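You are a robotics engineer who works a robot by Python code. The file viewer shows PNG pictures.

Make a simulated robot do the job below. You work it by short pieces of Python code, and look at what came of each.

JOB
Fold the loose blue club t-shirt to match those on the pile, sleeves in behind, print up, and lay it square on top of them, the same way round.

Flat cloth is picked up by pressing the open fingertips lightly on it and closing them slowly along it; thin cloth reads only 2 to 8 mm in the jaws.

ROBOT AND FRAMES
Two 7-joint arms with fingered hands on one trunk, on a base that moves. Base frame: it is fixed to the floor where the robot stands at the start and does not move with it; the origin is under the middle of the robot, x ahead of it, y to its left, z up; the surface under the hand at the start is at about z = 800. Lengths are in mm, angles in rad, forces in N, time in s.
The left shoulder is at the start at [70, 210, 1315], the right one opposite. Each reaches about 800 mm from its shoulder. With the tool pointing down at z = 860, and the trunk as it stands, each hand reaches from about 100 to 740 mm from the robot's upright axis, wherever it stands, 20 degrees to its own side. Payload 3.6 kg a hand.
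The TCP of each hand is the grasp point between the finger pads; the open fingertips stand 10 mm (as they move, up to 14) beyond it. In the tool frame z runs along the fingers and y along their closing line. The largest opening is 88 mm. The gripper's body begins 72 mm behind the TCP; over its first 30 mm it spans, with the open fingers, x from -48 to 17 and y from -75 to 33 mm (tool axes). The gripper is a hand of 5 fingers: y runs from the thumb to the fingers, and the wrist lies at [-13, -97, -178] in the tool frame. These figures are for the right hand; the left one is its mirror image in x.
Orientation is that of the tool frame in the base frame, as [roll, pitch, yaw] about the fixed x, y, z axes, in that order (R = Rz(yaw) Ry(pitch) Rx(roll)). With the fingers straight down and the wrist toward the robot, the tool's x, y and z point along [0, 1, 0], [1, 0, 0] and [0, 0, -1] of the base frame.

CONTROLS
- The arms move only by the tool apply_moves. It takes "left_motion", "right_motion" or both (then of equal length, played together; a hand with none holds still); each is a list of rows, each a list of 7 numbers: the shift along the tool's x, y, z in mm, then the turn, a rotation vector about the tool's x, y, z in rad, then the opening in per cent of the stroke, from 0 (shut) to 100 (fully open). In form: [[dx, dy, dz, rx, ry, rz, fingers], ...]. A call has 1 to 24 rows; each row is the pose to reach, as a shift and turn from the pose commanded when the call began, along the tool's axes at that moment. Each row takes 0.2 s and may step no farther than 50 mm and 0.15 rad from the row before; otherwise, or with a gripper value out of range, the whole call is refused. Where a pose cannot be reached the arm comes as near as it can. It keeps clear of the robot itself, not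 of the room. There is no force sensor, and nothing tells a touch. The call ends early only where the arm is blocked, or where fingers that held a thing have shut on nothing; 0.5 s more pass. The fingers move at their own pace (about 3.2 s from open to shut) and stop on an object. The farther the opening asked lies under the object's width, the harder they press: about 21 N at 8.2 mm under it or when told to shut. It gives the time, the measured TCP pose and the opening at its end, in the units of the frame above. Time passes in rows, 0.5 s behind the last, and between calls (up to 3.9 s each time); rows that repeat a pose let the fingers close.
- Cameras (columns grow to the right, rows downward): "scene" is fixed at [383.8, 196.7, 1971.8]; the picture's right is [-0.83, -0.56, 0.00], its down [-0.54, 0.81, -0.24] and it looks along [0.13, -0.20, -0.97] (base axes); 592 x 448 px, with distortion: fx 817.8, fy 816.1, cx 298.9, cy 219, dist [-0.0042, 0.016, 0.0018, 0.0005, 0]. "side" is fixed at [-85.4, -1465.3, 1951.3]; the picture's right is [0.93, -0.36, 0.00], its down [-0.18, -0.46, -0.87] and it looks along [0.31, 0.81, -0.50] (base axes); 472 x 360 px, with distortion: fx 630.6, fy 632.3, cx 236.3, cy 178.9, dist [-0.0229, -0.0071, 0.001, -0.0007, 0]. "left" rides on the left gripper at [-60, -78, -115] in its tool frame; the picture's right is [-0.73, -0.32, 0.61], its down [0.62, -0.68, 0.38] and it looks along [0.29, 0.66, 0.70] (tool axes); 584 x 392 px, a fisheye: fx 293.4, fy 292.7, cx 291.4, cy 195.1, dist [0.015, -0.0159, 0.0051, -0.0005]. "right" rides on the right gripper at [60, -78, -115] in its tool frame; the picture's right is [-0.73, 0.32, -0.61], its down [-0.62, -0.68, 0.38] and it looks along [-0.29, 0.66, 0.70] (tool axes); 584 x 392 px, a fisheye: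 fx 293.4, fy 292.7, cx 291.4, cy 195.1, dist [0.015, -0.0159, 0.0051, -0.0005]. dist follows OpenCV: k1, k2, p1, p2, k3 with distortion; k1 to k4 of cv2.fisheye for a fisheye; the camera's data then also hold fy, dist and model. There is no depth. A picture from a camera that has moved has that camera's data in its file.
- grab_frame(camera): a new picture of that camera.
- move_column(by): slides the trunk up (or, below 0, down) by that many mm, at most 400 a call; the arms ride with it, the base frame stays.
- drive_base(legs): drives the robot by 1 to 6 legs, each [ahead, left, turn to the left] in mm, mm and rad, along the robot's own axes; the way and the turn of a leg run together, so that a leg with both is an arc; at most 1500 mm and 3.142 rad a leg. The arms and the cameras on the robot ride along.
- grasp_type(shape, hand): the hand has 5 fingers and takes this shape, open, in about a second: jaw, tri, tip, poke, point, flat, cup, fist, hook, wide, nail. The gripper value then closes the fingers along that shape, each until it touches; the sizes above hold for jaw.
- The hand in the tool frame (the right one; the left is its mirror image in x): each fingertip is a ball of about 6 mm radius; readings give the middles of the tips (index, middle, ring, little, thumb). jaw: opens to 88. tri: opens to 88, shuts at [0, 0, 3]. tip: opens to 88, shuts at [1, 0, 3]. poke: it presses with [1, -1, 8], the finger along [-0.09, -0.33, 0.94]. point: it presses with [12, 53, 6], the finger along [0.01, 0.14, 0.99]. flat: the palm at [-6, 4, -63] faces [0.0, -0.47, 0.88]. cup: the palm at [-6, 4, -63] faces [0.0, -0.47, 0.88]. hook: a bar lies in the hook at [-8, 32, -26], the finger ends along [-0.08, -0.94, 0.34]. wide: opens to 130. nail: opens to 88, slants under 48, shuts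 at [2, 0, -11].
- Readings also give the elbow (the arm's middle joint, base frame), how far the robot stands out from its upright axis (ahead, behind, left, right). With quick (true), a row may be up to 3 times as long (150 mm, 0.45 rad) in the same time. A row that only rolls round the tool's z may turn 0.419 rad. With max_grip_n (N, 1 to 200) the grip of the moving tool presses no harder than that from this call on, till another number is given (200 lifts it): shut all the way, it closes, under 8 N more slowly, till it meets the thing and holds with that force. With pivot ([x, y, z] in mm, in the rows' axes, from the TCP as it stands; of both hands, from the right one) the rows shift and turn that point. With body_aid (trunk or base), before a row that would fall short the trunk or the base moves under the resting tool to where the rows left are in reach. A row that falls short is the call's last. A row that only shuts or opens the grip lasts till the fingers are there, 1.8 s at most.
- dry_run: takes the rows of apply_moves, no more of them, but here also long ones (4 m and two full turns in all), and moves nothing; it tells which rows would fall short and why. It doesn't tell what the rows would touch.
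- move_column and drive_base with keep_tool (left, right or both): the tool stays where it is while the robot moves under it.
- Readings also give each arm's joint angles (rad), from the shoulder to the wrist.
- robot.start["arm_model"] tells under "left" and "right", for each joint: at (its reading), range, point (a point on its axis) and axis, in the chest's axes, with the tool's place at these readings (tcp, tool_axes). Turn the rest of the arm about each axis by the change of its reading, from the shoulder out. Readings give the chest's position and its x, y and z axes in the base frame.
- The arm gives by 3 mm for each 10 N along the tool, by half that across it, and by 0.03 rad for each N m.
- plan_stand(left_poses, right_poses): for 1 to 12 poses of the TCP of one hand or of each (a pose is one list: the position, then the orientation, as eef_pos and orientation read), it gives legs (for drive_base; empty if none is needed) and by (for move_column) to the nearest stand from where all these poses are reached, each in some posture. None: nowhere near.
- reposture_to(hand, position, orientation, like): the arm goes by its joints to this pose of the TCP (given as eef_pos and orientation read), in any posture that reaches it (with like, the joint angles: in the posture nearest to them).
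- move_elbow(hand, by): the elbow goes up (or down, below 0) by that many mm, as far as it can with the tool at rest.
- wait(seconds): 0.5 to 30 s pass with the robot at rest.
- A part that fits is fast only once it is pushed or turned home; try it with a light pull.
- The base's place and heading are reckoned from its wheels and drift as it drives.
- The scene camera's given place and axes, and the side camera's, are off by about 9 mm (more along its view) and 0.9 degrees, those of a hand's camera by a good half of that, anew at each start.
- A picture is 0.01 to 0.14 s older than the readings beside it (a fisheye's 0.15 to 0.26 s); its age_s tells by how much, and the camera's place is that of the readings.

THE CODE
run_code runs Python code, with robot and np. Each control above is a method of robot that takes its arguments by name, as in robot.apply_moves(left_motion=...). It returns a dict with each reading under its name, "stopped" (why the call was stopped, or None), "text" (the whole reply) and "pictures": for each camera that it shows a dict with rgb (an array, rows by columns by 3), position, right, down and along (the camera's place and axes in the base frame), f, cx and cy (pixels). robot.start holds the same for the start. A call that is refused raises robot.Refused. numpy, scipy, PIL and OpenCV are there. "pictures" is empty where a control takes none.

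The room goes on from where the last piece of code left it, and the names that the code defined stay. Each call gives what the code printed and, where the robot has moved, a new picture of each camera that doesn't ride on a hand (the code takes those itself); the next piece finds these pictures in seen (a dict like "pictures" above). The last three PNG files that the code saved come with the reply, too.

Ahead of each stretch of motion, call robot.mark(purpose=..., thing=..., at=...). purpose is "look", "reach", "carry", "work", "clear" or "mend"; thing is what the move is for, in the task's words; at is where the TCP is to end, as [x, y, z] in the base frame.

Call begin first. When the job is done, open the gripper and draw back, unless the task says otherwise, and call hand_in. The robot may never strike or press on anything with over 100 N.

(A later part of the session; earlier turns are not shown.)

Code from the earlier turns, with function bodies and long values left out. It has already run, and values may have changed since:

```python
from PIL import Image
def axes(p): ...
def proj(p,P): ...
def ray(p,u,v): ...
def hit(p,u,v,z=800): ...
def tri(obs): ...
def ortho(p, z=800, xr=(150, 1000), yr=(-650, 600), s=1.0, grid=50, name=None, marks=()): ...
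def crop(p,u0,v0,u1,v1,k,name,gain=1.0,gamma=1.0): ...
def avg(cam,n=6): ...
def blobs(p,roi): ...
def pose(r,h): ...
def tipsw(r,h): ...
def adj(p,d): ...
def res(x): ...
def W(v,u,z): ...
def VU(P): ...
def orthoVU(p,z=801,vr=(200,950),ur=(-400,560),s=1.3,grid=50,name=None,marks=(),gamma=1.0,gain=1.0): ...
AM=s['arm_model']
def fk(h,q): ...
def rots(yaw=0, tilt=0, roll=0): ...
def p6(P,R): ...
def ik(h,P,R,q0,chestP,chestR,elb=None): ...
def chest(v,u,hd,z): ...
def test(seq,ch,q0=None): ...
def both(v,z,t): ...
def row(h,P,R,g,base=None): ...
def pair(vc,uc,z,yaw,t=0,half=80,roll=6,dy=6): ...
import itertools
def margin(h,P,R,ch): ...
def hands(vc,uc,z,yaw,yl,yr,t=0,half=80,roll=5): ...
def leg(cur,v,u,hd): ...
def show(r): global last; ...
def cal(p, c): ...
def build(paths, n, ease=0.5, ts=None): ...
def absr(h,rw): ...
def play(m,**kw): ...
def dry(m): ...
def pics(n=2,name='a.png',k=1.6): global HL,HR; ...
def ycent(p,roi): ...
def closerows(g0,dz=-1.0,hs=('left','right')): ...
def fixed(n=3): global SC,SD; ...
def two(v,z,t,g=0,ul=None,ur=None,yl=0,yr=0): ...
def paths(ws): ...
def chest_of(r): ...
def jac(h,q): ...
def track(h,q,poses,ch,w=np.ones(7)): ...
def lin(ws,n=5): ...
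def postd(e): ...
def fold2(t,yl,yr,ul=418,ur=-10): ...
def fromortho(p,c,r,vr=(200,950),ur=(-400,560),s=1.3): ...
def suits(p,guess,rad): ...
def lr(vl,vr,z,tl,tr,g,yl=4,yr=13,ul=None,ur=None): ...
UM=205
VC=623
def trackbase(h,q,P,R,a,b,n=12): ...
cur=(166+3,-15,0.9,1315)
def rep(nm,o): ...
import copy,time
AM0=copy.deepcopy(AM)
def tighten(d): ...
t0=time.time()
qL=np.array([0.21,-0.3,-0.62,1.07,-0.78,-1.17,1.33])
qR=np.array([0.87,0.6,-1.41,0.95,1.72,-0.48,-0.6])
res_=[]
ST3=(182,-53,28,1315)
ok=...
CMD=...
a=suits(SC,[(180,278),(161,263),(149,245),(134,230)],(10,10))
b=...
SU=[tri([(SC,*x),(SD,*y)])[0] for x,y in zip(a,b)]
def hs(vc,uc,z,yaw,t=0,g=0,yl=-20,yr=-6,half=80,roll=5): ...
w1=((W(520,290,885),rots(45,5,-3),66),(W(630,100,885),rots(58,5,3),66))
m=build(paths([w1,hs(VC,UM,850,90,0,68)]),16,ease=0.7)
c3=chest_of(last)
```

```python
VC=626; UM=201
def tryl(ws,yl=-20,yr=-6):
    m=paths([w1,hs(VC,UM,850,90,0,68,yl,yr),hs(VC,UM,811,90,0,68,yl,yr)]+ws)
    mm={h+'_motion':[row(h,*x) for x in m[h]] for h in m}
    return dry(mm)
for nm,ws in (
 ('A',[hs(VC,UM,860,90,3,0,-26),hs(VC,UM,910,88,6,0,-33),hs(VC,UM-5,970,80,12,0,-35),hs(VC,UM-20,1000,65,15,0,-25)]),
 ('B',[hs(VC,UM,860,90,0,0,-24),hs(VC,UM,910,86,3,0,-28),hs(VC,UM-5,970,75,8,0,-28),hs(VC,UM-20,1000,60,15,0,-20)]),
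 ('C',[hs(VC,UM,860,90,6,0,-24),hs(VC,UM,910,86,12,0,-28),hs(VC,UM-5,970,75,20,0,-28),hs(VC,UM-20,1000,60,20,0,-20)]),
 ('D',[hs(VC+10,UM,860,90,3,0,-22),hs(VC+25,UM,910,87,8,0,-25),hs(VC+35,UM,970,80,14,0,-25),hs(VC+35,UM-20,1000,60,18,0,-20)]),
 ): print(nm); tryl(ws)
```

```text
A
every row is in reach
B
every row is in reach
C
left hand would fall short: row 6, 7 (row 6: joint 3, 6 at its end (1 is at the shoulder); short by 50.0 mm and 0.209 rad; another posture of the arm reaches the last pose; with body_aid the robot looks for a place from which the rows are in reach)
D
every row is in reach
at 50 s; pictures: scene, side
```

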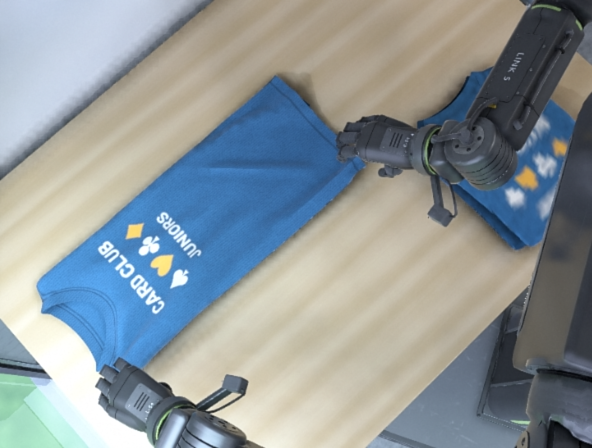

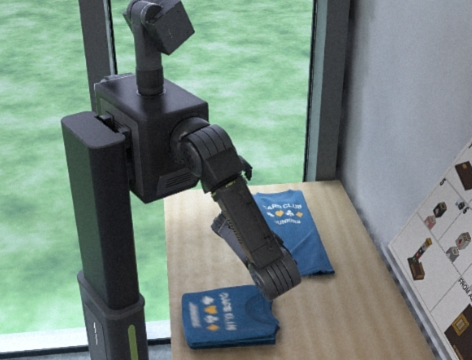

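```python
VC=627.5; HALF=75
robot.mark(purpose='reach',thing="the middle of the folded t-shirt",at=W(VC-HALF,UM,815).tolist())
m=build(paths([w1,hs(VC,UM,848,90,0,68,half=HALF)]),16,ease=0.7)
if dry(m):
    r=play(m); pics(3); fixed()
    mk=np.vstack([VU(tipsw(last,'left')),VU(tipsw(last,'right'))])
    a=orthoVU(HL,812,(490,760),(110,340),2.8,grid=10,marks=mk)
    b=orthoVU(HR,808,(490,760),(110,340),2.8,grid=10,marks=mk)
    Image.fromarray(np.hstack([a,b])).save('c.png'); print(mk.round())
```

```text
every row is in reach
t 54.9 stopped None base [164.6, -99.3, 0.257] chest z 1314.8
left VUz [551.7 201.2 847.6] err [-0.8  0.2 -0.4] rot [0.  0.  0.1] open 60.3 elb [ 197.  125. 1014.] q [ 0.01 -0.15 -0.51  1.63 -0.71 -1.41  1.27]
right VUz [702.3 202.5 848.5] err [-0.2  1.5  0.5] rot [-0. -0. -0.] open 61.0 elb [ 592. -130. 1152.] q [ 1.    0.26 -1.5   0.88  1.61 -0.6  -0.55]
[[568. 232. 846.]
 [555. 238. 845.]
 [543. 243. 847.]
 [530. 249. 855.]
 [540. 167. 844.]
 [700. 238. 845.]
 [715. 236. 844.]
 [730. 236. 847.]
 [741. 233. 855.]
 [698. 167. 845.]]
at 55 s; pictures: scene, side, a.png, c.png
```

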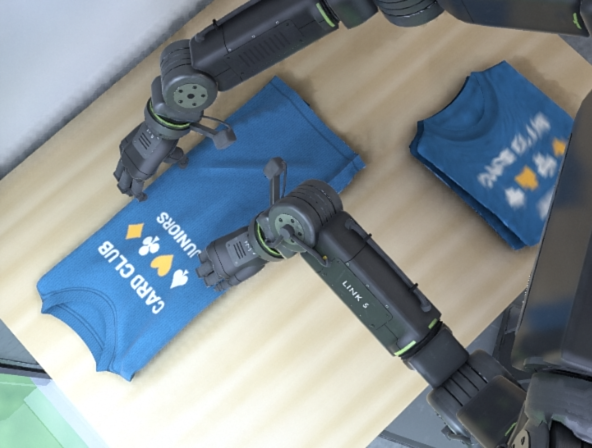

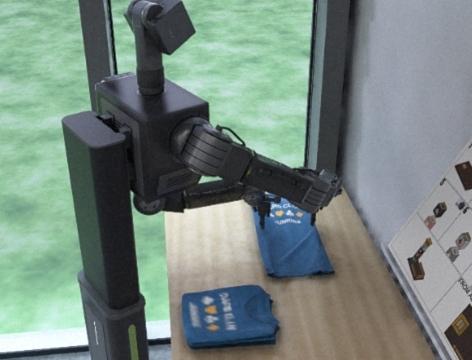

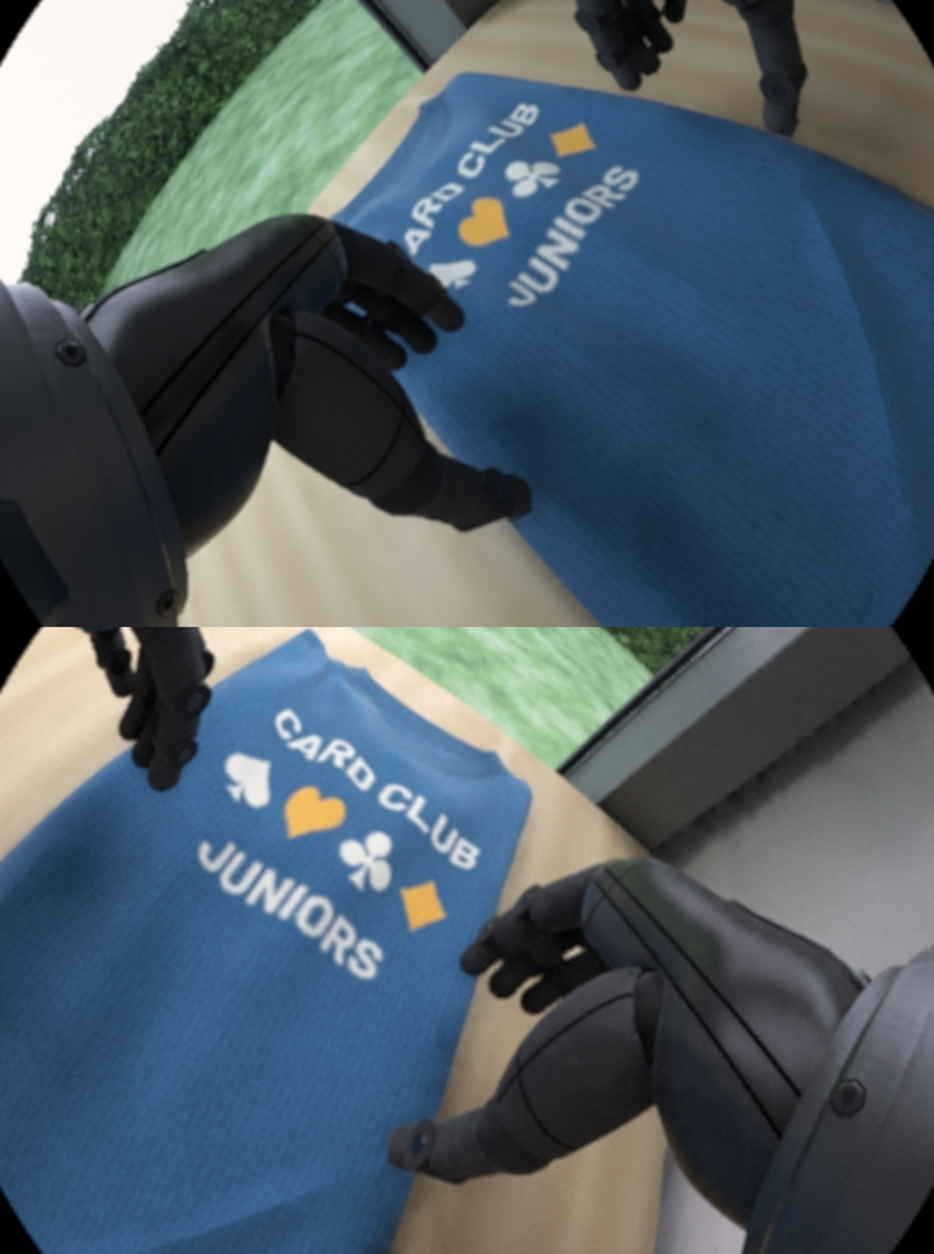

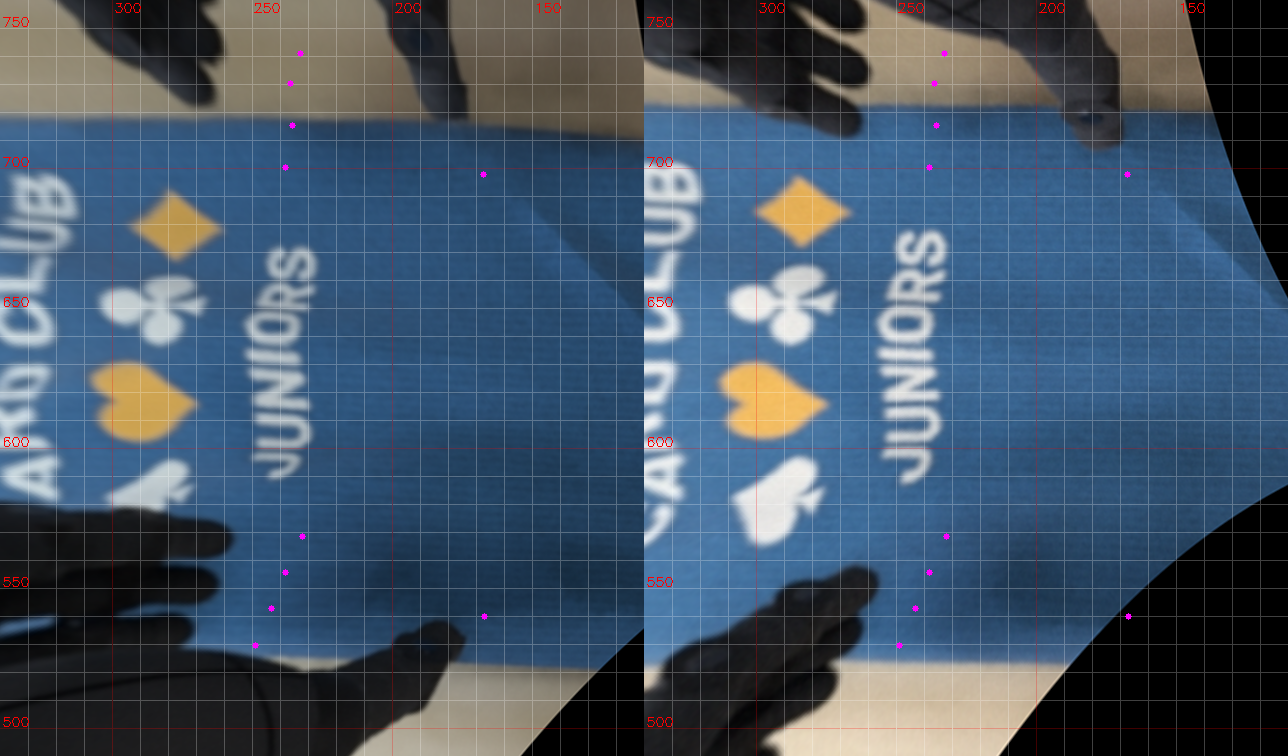

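```python
VC=626; HALF=74.5; UM=202.5
m=build(paths([hs(VC,UM,810.5,90,0,68,half=HALF)]),5,ease=1)
if dry(m):
    r=play(m); pics(2); print(VU(tipsw(last,'left')).round(1),VU(tipsw(last,'right')).round(1))
```

```text
every row is in reach
t 56.4 stopped None base [164.6, -99.3, 0.257] chest z 1315.2
left VUz [550.6 203.2 813.3] err [-0.9  0.7  2.8] rot [-0.5  0.   0.1] open 59.9 elb [ 200.  159. 1012.] q [ 0.08 -0.04 -0.62  1.5  -0.62 -1.39  1.44]
right VUz [699.3 204.3 813.4] err [-1.2  1.8  2.9] rot [-0.2 -0.   0. ] open 61.0 elb [ 569. -104. 1134.] q [ 0.93  0.14 -1.43  0.65  1.7  -0.59 -0.78]
[[567.2 233.8 811.5]
 [554.4 239.1 810.4]
 [541.6 245.  812.5]
 [528.4 250.8 821.3]
 [537.7 168.4 810. ]] [[697.1 239.7 810.3]
 [712.2 239.1 809.4]
 [727.2 238.1 812.2]
 [737.9 234.6 820.3]
 [694.7 167.5 809.4]]
at 56 s; pictures: scene, side, a.png
```

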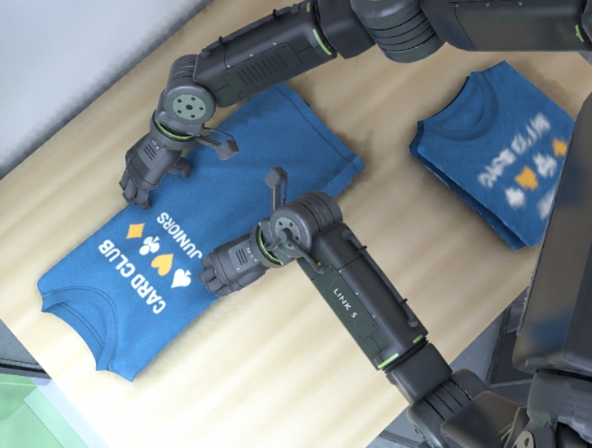

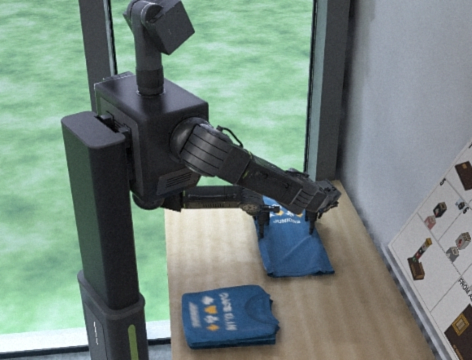

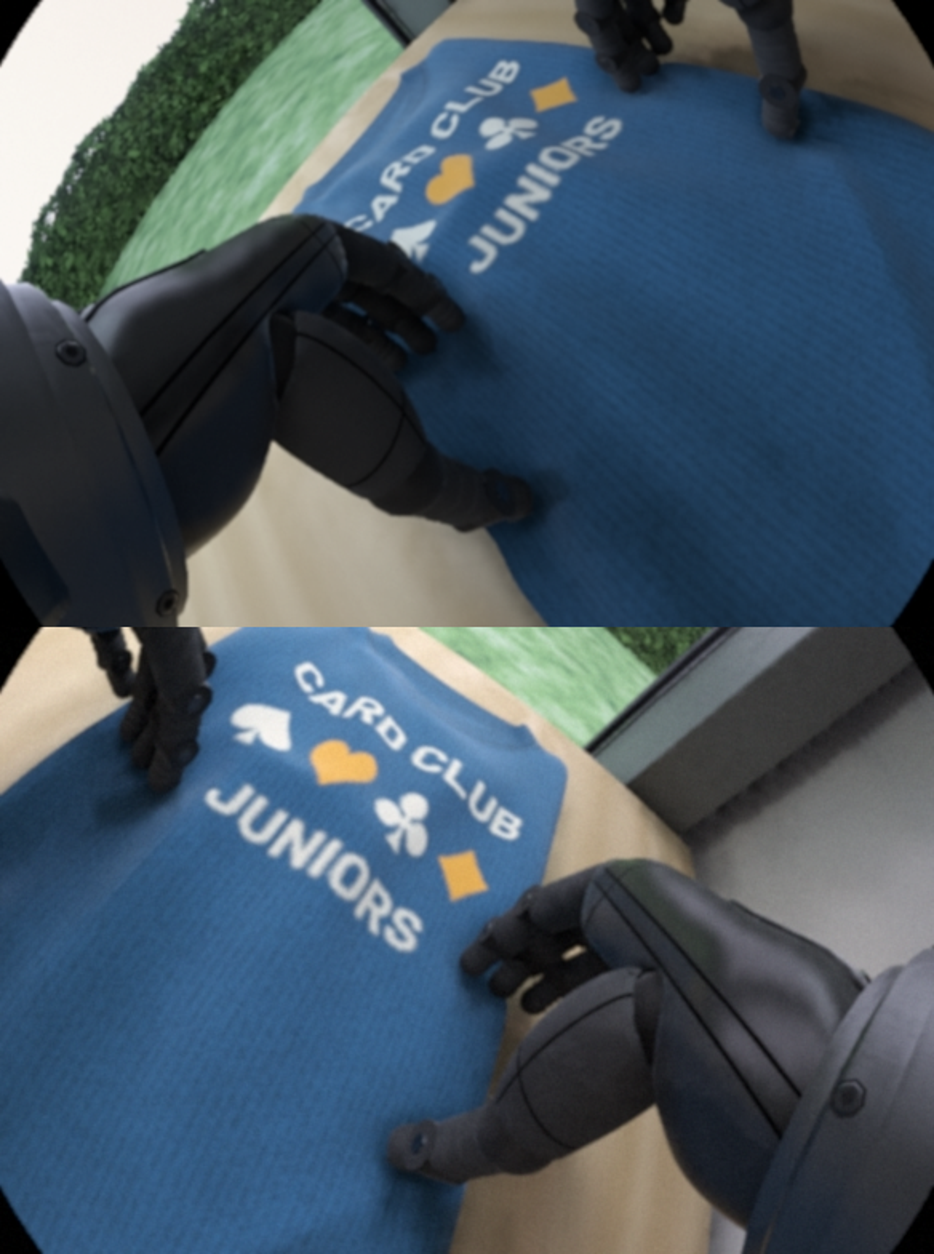

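```python
robot.mark(purpose='work',thing="pinch the t-shirt's middle for the half fold",at=W(VC-HALF,UM,813).tolist())
r=play(closerows(68,dz=-0.7)); print(r['left_fingertips'],r['right_fingertips']); pics(2)
fixed(); crop(SD,190,140,360,310,6.5,'c.png',1.2,0.8); orthoVU(SC,808,name='b.png',gamma=0.8)
```

```text
t 61.0 stopped None base [164.6, -99.3, 0.257] chest z 1314.9
left VUz [551.2 203.6 812.8] err [-0.3  1.1  1.6] rot [-0.3  0.   0.1] open 12.9 elb [ 201.  166. 1012.] q [ 0.09 -0.02 -0.65  1.5  -0.6  -1.4   1.45]
right VUz [699.5 205.4 813. ] err [-1.1  2.9  1.8] rot [-0.2 -0.  -0.1] open 13.7 elb [ 569. -104. 1134.] q [ 0.93  0.14 -1.43  0.65  1.7  -0.59 -0.78]
[[-3.9, 12.6, 2.5], [10.4, 13.3, 1.8], [23.8, 11.1, 0.5], [36.3, 10.3, -10.7], [-1.4, -3.6, -1.2]] [[4.8, 11.9, 3.8], [-9.9, 13.9, 2.0], [-24.2, 8.3, 1.0], [-36.3, 10.7, -9.7], [1.7, -5.6, -0.2]]
at 61 s; pictures: scene, side, a.png, c.png, b.png
```

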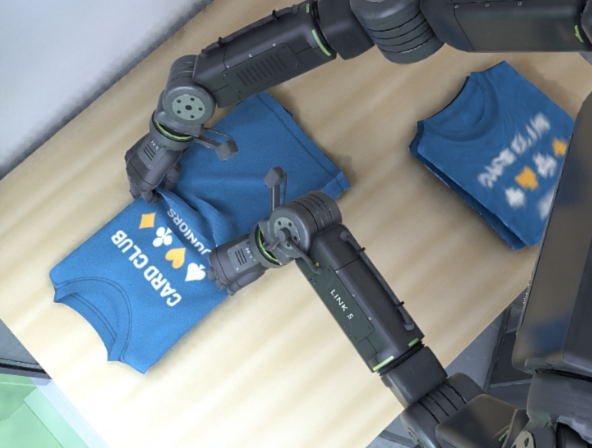

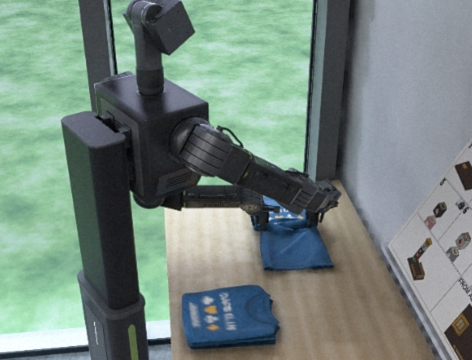

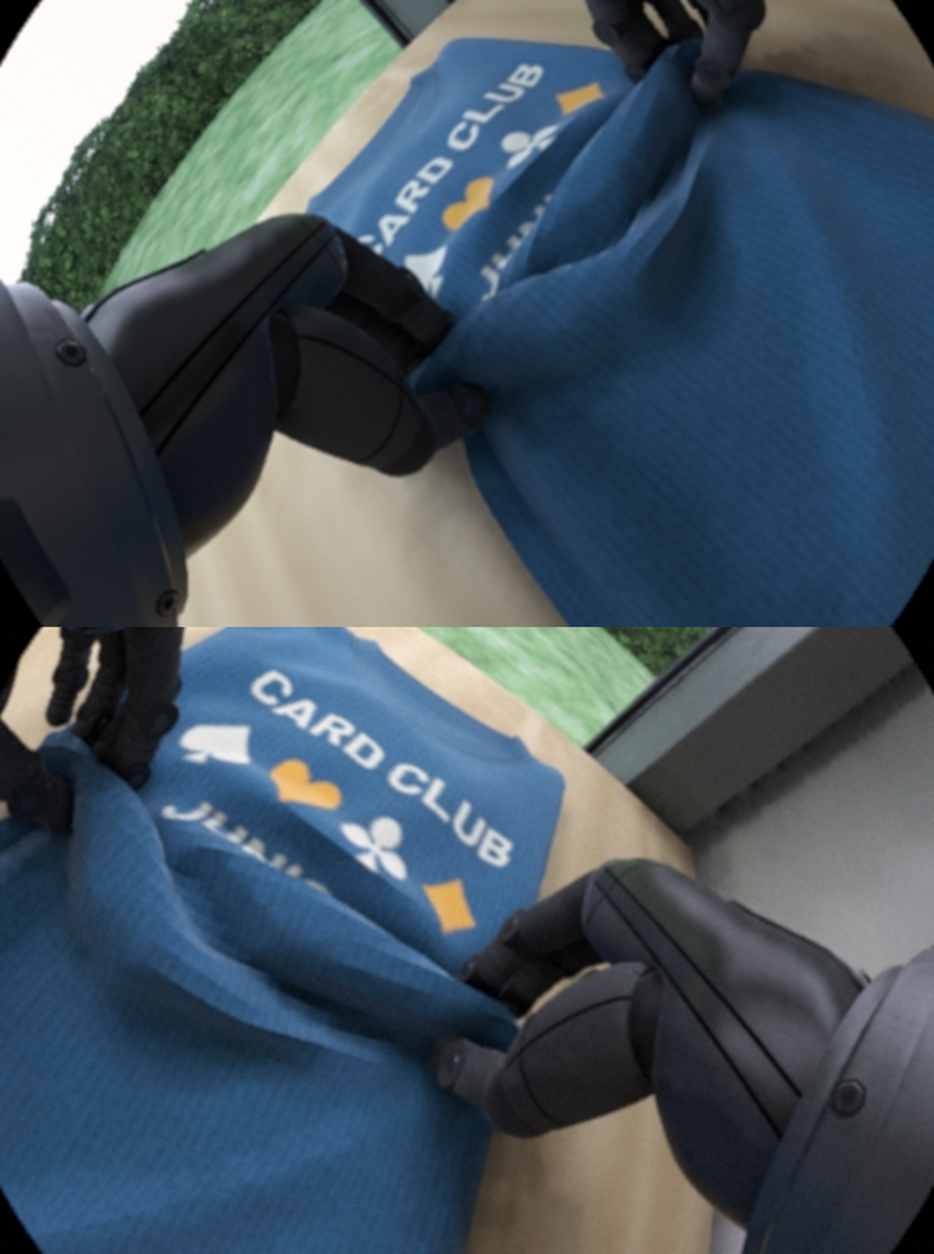

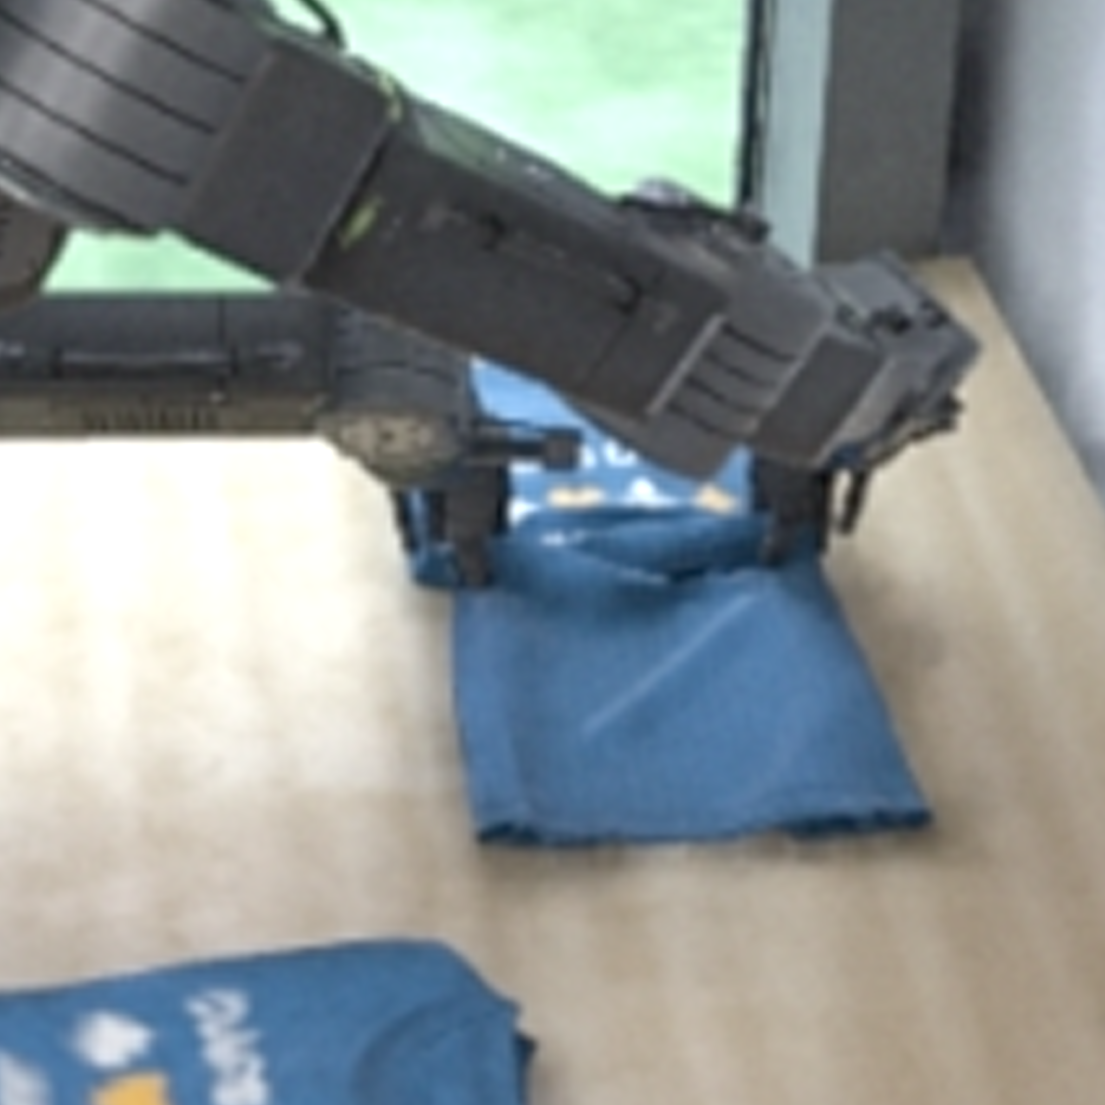

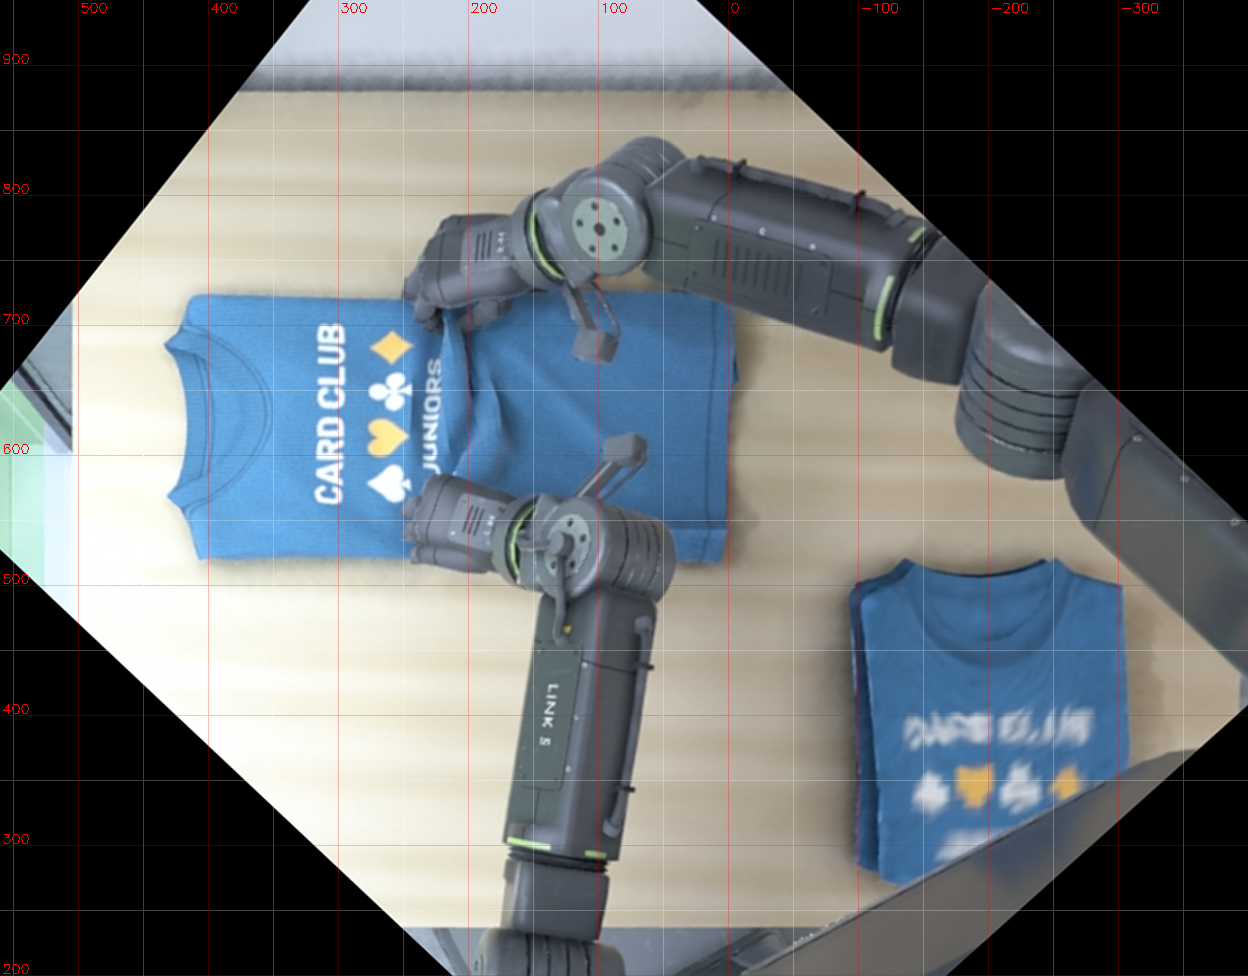

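```python
def liftws(dz):
    return [hs(VC+4,UM,860+dz,90,1,0,-23,half=75.5),hs(VC+12,UM,910+dz,88,4,0,-27,half=76),hs(VC+18,UM-3,955+dz,81,8,0,-28,half=76),hs(VC+15,UM-25,990+dz,65,12,0,-20,half=76)]
if dry(build(paths(liftws(0)),14,ease=0.6)):
    robot.mark(purpose='work',thing="fold the t-shirt in half",at=W(VC-55,UM+7,1075).tolist())
    r=robot.move_column(by=85); CMD={h:pose(r,h) for h in('left','right')}; show(r)
    m=build(paths(liftws(85)),14,ease=0.6)
    if dry(m): r=play(m)
    pics(2); fixed(); crop(SD,190,100,360,290,6,'c.png',1.2,0.8); crop(SC,60,80,380,380,3.5,'b.png')
```

```text
left hand would fall short: row 5, 6, 7, 8, 9, 10 (row 5: the arm would meet the robot's body; short by 14.0 mm and 0.035 rad; another posture of the arm reaches the last pose; with body_aid the robot looks for a place from which the rows are in reach)
at 61 s; pictures: scene, side
```

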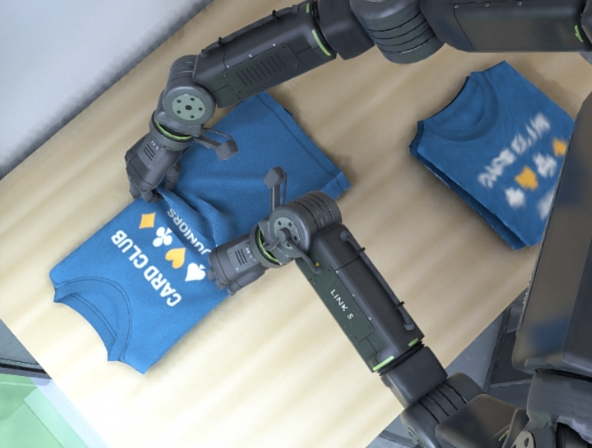

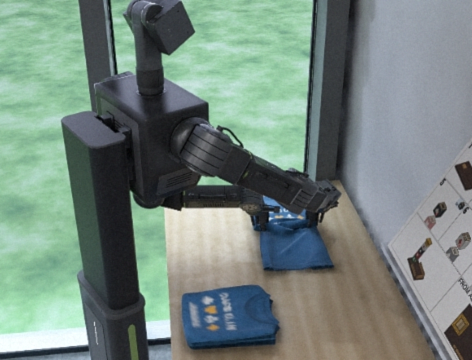

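```python
def hx(vc,uc,z,yaw,t,yl,yr,rl,rr=5,half=76,g=0):
    L,_=hands(vc,uc,z,yaw,yl,yr,t,half,rl); _,Rr=hands(vc,uc,z,yaw,yl,yr,t,half,rr); return L+(g,),Rr+(g,)
opts={
'E':lambda dz:[hx(VC+4,UM,860+dz,90,0,-23,-6,12),hx(VC+10,UM,910+dz,88,2,-26,-6,18),hx(VC+14,UM-3,955+dz,81,5,-25,-6,20),hx(VC+15,UM-25,990+dz,62,10,-15,-3,15)],
'F':lambda dz:[hx(VC+4,UM,860+dz,90,0,-28,-6,8),hx(VC+10,UM,910+dz,88,0,-34,-6,12),hx(VC+14,UM-3,955+dz,81,3,-33,-6,14),hx(VC+15,UM-25,990+dz,62,10,-20,-3,10)],
'G':lambda dz:[hx(VC+2,UM,860+dz,90,0,-24,-6,15),hx(VC+6,UM,910+dz,89,0,-28,-6,23),hx(VC+10,UM-3,955+dz,83,3,-28,-6,25),hx(VC+12,UM-25,990+dz,62,10,-15,-3,15)],
}
for k_,f in opts.items():
    print(k_); dry(build(paths(f(0)),14,ease=0.6))
```

```text
E
every row is in reach
F
every row is in reach
G
every row is in reach
at 61 s; pictures: scene, side
```

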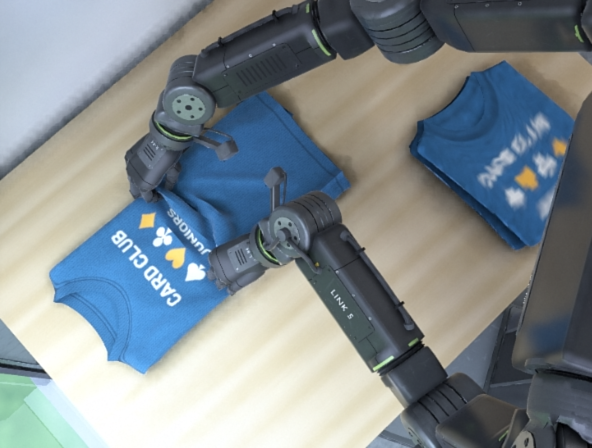

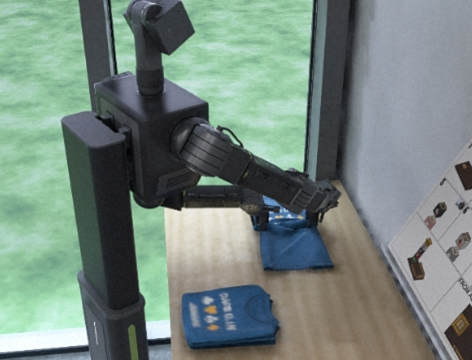

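```python
robot.mark(purpose='work',thing="fold the t-shirt in half",at=W(VC-52,UM+10,1075).tolist())
r=robot.move_column(by=85); CMD={h:pose(r,h) for h in('left','right')}; show(r)
m=build(paths(opts['F'](85)),14,ease=0.6)
if dry(m): r=play(m)
pics(2); fixed(); crop(SD,190,100,360,290,6,'c.png',1.2,0.8); crop(SC,60,80,380,380,3.5,'b.png')
```

```text
t 63.2 stopped None base [164.6, -99.3, 0.257] chest z 1400.1
left VUz [550.6 203.7 895.1] err [0. 0. 0.] rot [0. 0. 0.] open 9.6 elb [ 200.  165. 1097.] q [ 0.09 -0.02 -0.65  1.5  -0.59 -1.4   1.46]
right VUz [700.  204.9 895.8] err [0. 0. 0.] rot [0. 0. 0.] open 7.0 elb [ 569. -103. 1219.] q [ 0.93  0.14 -1.44  0.64  1.72 -0.58 -0.78]
every row is in reach
t 66.9 stopped None base [164.6, -99.3, 0.257] chest z 1400.8
left VUz [ 574.2  212.8 1075.8] err [ 0.3 -0.4  0.8] rot [-0.2 -0.1 -0.3] open 9.2 elb [ 188.  167. 1096.] q [ 0.05 -0.01 -0.51  2.1  -0.41 -1.4   0.72]
right VUz [ 707.8  140.7 1075.7] err [-0.3 -1.1  0.7] rot [-0.  -0.1 -0.1] open 5.2 elb [ 625. -266. 1292.] q [ 1.1   0.74 -1.49  1.76  0.71 -0.68  0.78]
at 68 s; pictures: scene, side, a.png, c.png, b.png
```

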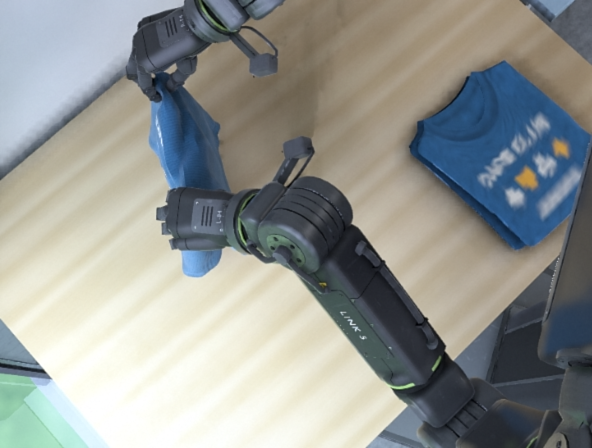

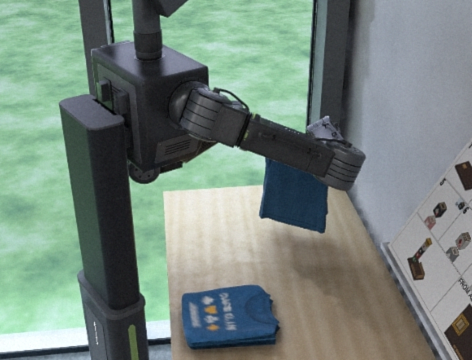

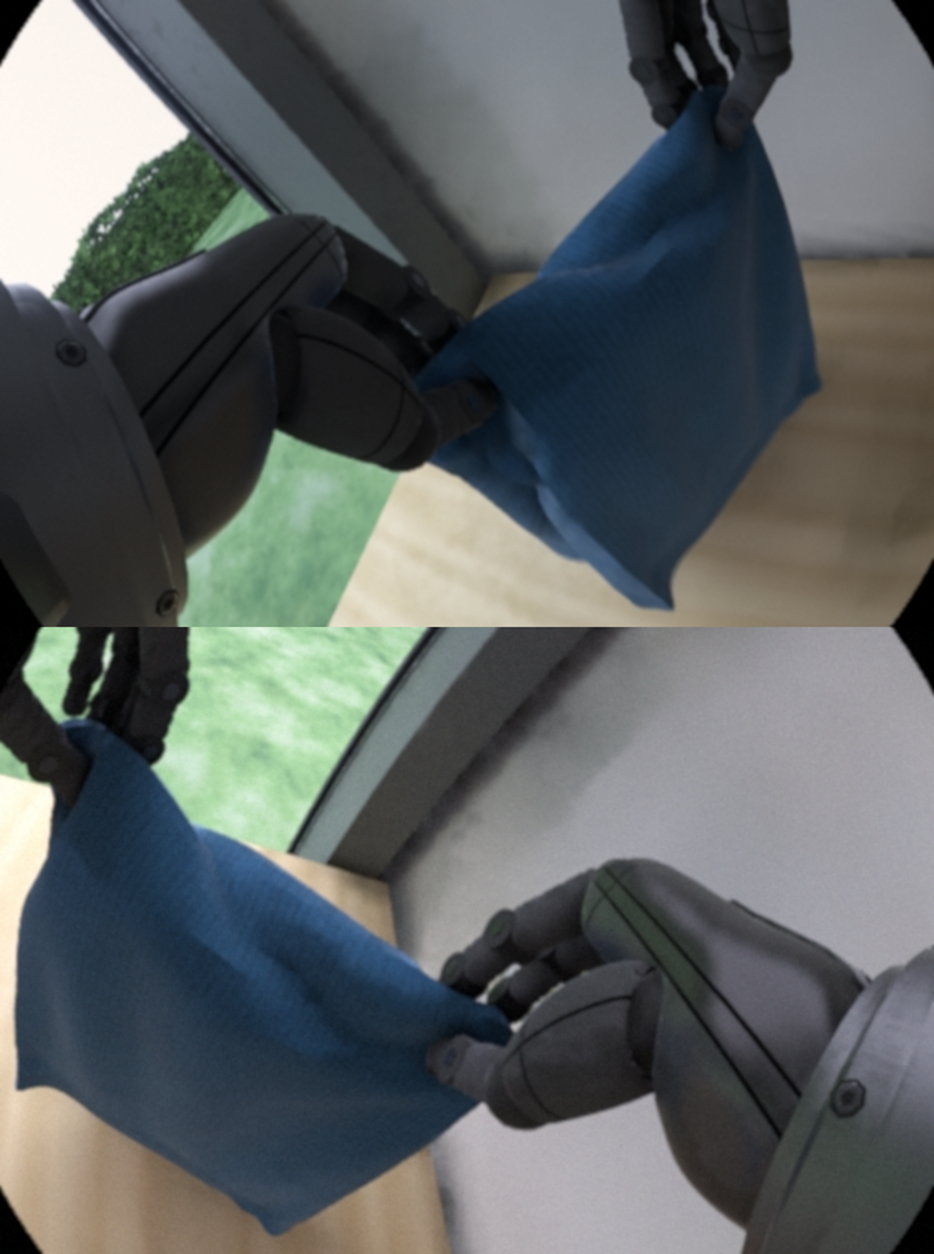

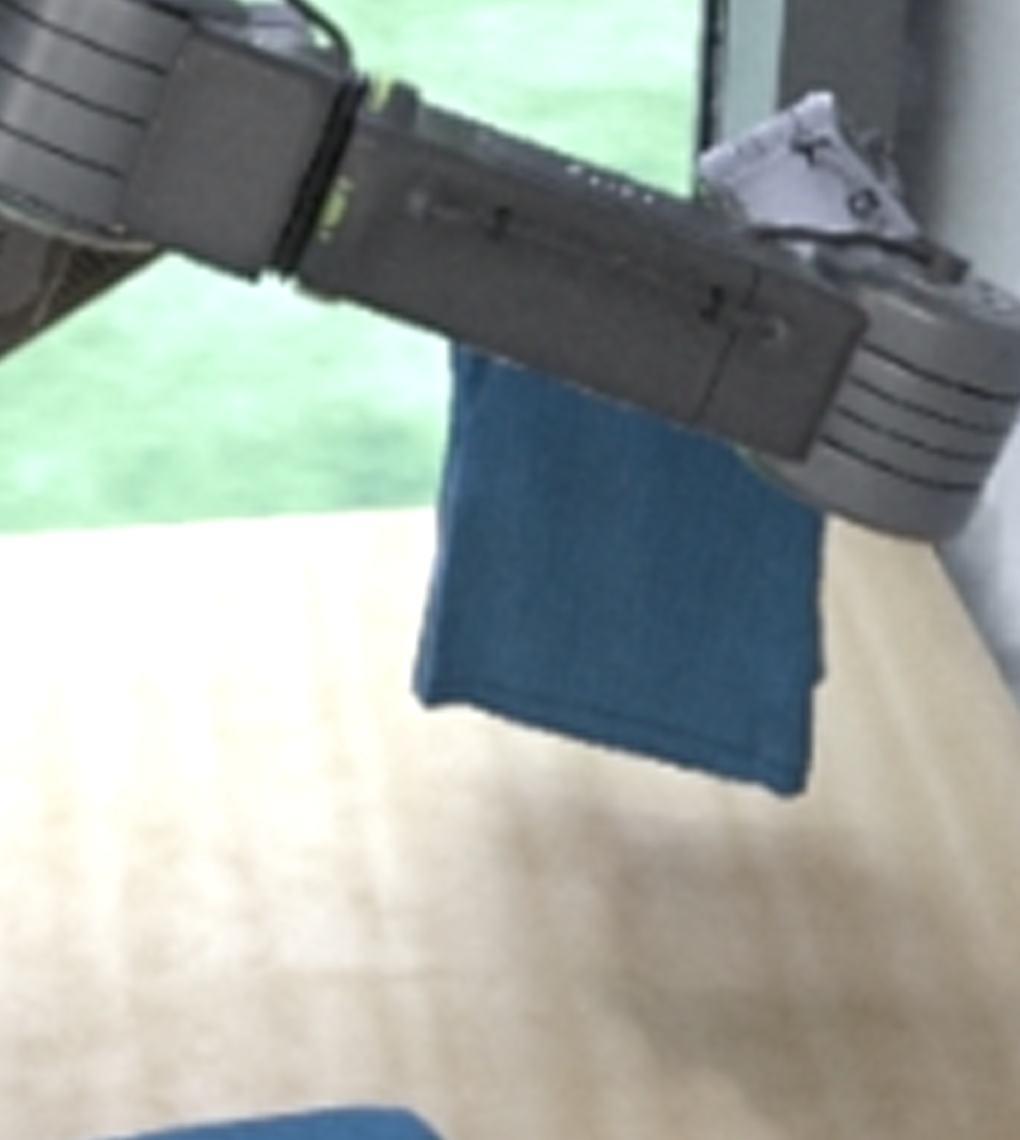

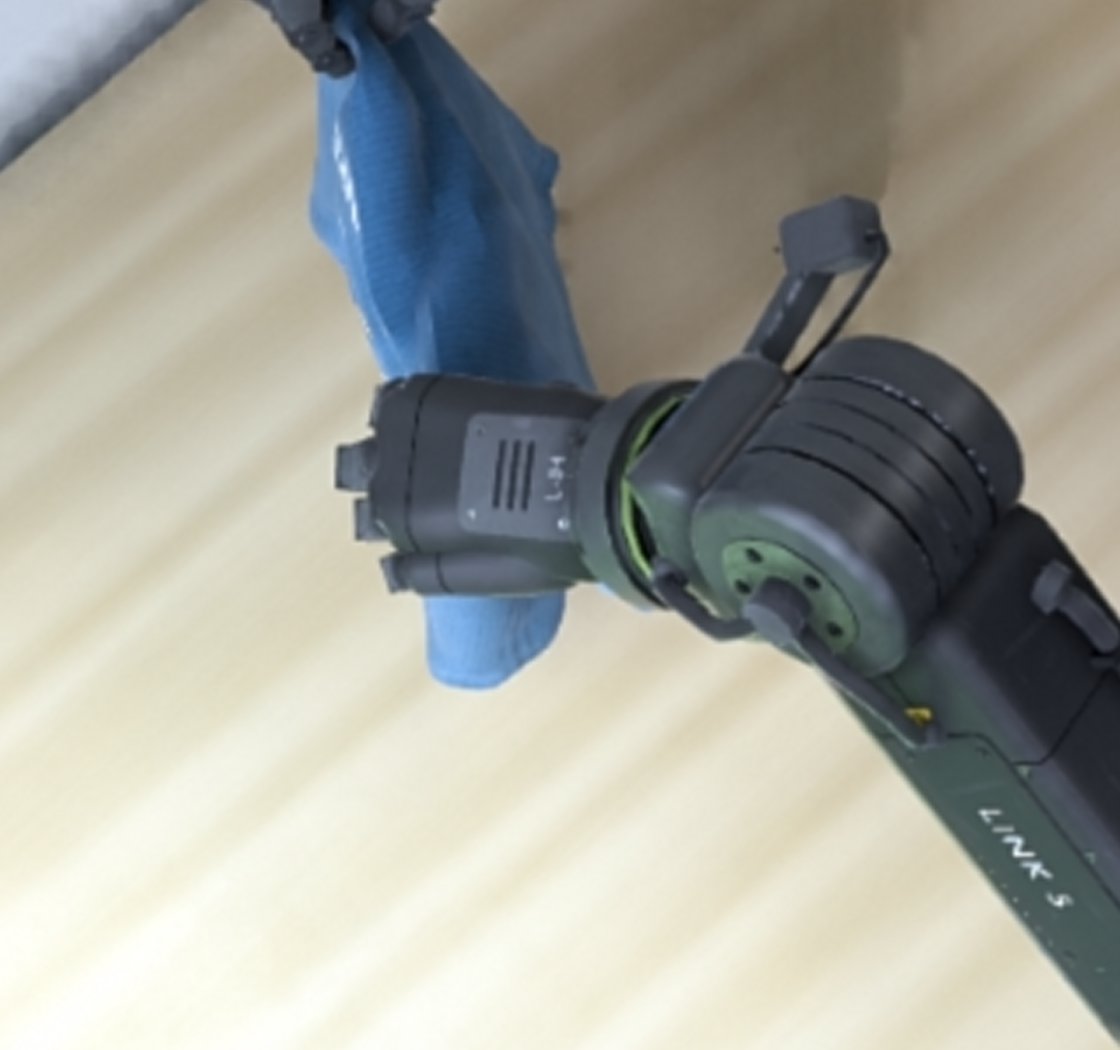

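```python
ST4=(-12,-130,0,1400.5); c4=chest(*ST4); c3=chest_of(last)
def tocur(x):
    P,R,g=x; T=c3[1]@c4[1].T
    return c3[0]+T@(P-c4[0]),T@R,g
def both4(w): return tocur(w[0]),tocur(w[1])
UP=-197
def pl(v,z,t,yaw=1,g=0,yl=-10,yr=4,u=None): return hx(v,UP if u is None else u,z,yaw,t,yl,yr,6,6,76,g)
top=pl(530,1098,14)
lay=[pl(522,1050,15),pl(470,1023,18),pl(420,975,22),pl(370,925,26),pl(325,882,30),pl(292,854,32),pl(270,875,32),pl(240,920,25)]
dry(build(paths([both4(w) for w in [top]+lay]),24,ease=0))
m=build(paths([both4(top)]),9,ease=0.9)
if dry(m):
    robot.mark(purpose='carry',thing="the folded t-shirt to the pile",at=pl(292,854,32)[0][0].tolist())
    r=play(m); pics(2)
```

```text
every row is in reach
every row is in reach
t 70.1 stopped None base [164.6, -99.3, 0.257] chest z 1400.0
left VUz [ 656.8  209.2 1099.2] err [-0.3 -0.3  0.9] rot [-0.1 -0.1  0.2] open 8.5 elb [ 254.  248. 1125.] q [ 0.38  0.13 -0.61  1.87 -0.01 -1.27  0.56]
right VUz [ 731.    75.9 1099.3] err [-0.3 -1.   1. ] rot [-0.3 -0.1  0.1] open 4.8 elb [ 603. -316. 1276.] q [ 0.93  0.88 -1.31  2.    0.31 -1.01  1.27]
at 71 s; pictures: scene, side, a.png
```

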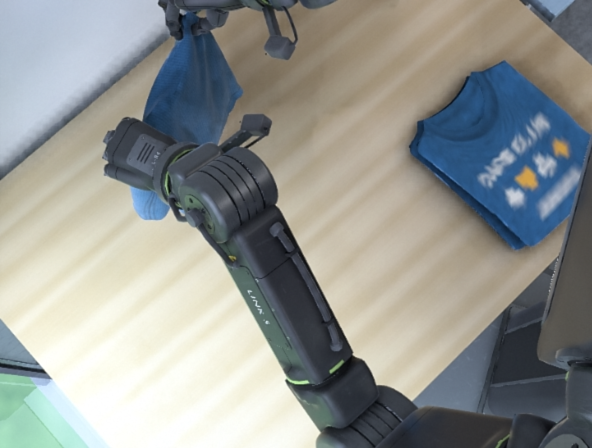

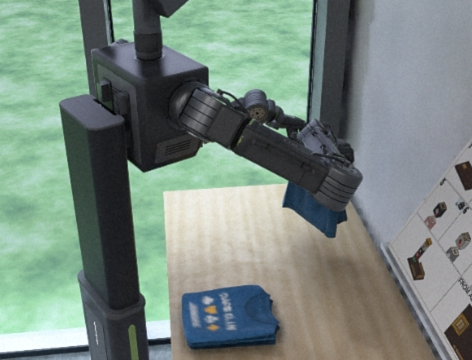

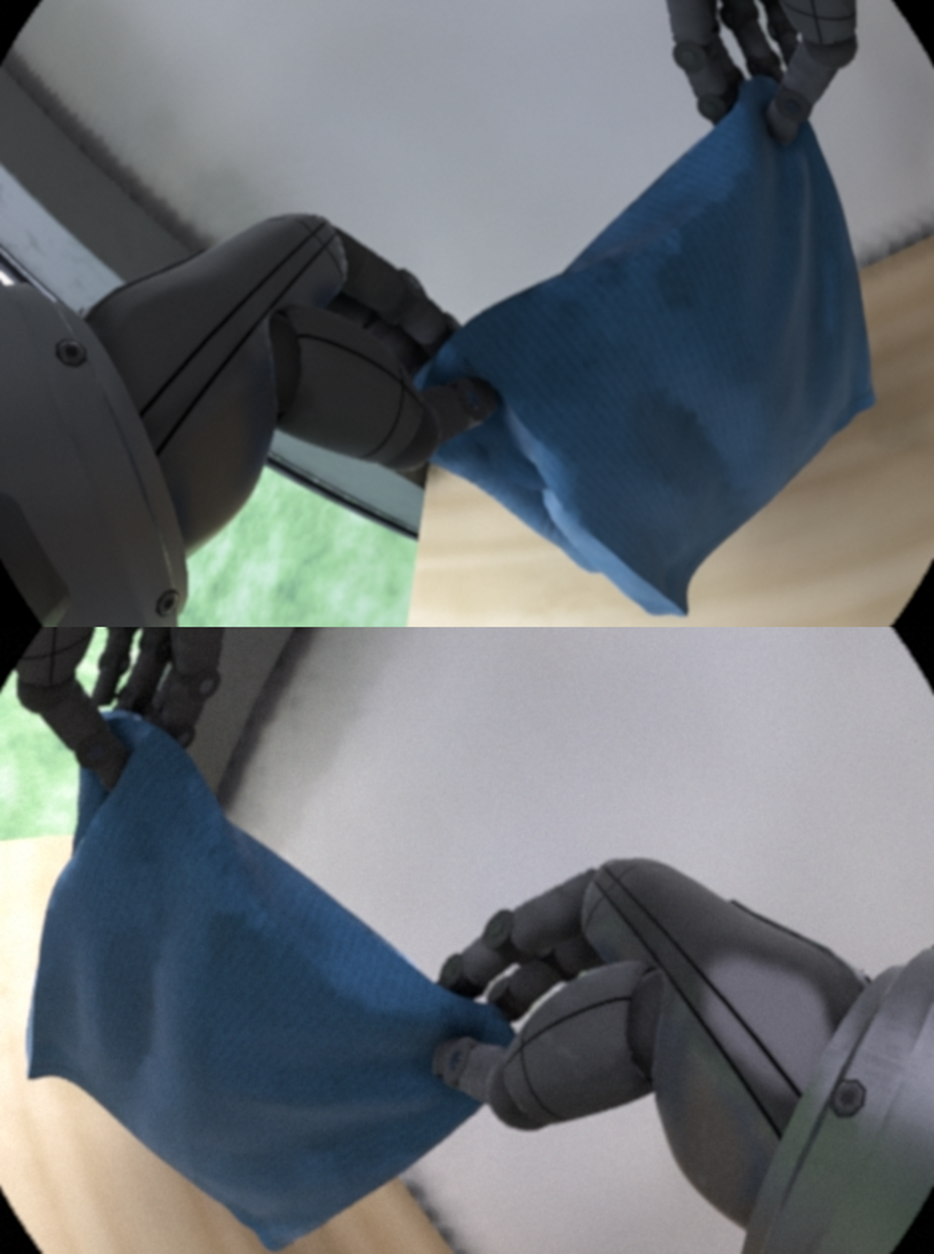

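```python
lg=leg(last['robot x, y, heading'],-15,-130,0); print(lg)
r=robot.drive_base(legs=[lg]); CMD={h:pose(r,h) for h in('left','right')}; show(r)
pics(3); fixed(); crop(SD,140,170,330,360,5.5,'c.png',1.3,0.8); crop(SC,330,0,592,270,4,'b.png',1.2,0.8)
```

```text
[-211.96094378938366, -21.607870093724816, -0.49303799386327385]
t 73.3 stopped None base [-51.7, -116.0, -0.225] chest z 1400.0
left VUz [ 524.3 -112.9 1098.8] err [0. 0. 0.] rot [0. 0. 0.] open 8.5 elb [ 184.  107. 1125.] q [ 0.38  0.13 -0.61  1.87 -0.01 -1.27  0.56]
right VUz [ 528.7 -265.5 1098.7] err [0. 0. 0.] rot [0. 0. 0.] open 4.8 elb [ 233. -554. 1276.] q [ 0.93  0.88 -1.31  2.    0.31 -1.01  1.27]
at 77 s; pictures: scene, side, a.png, c.png, b.png
```

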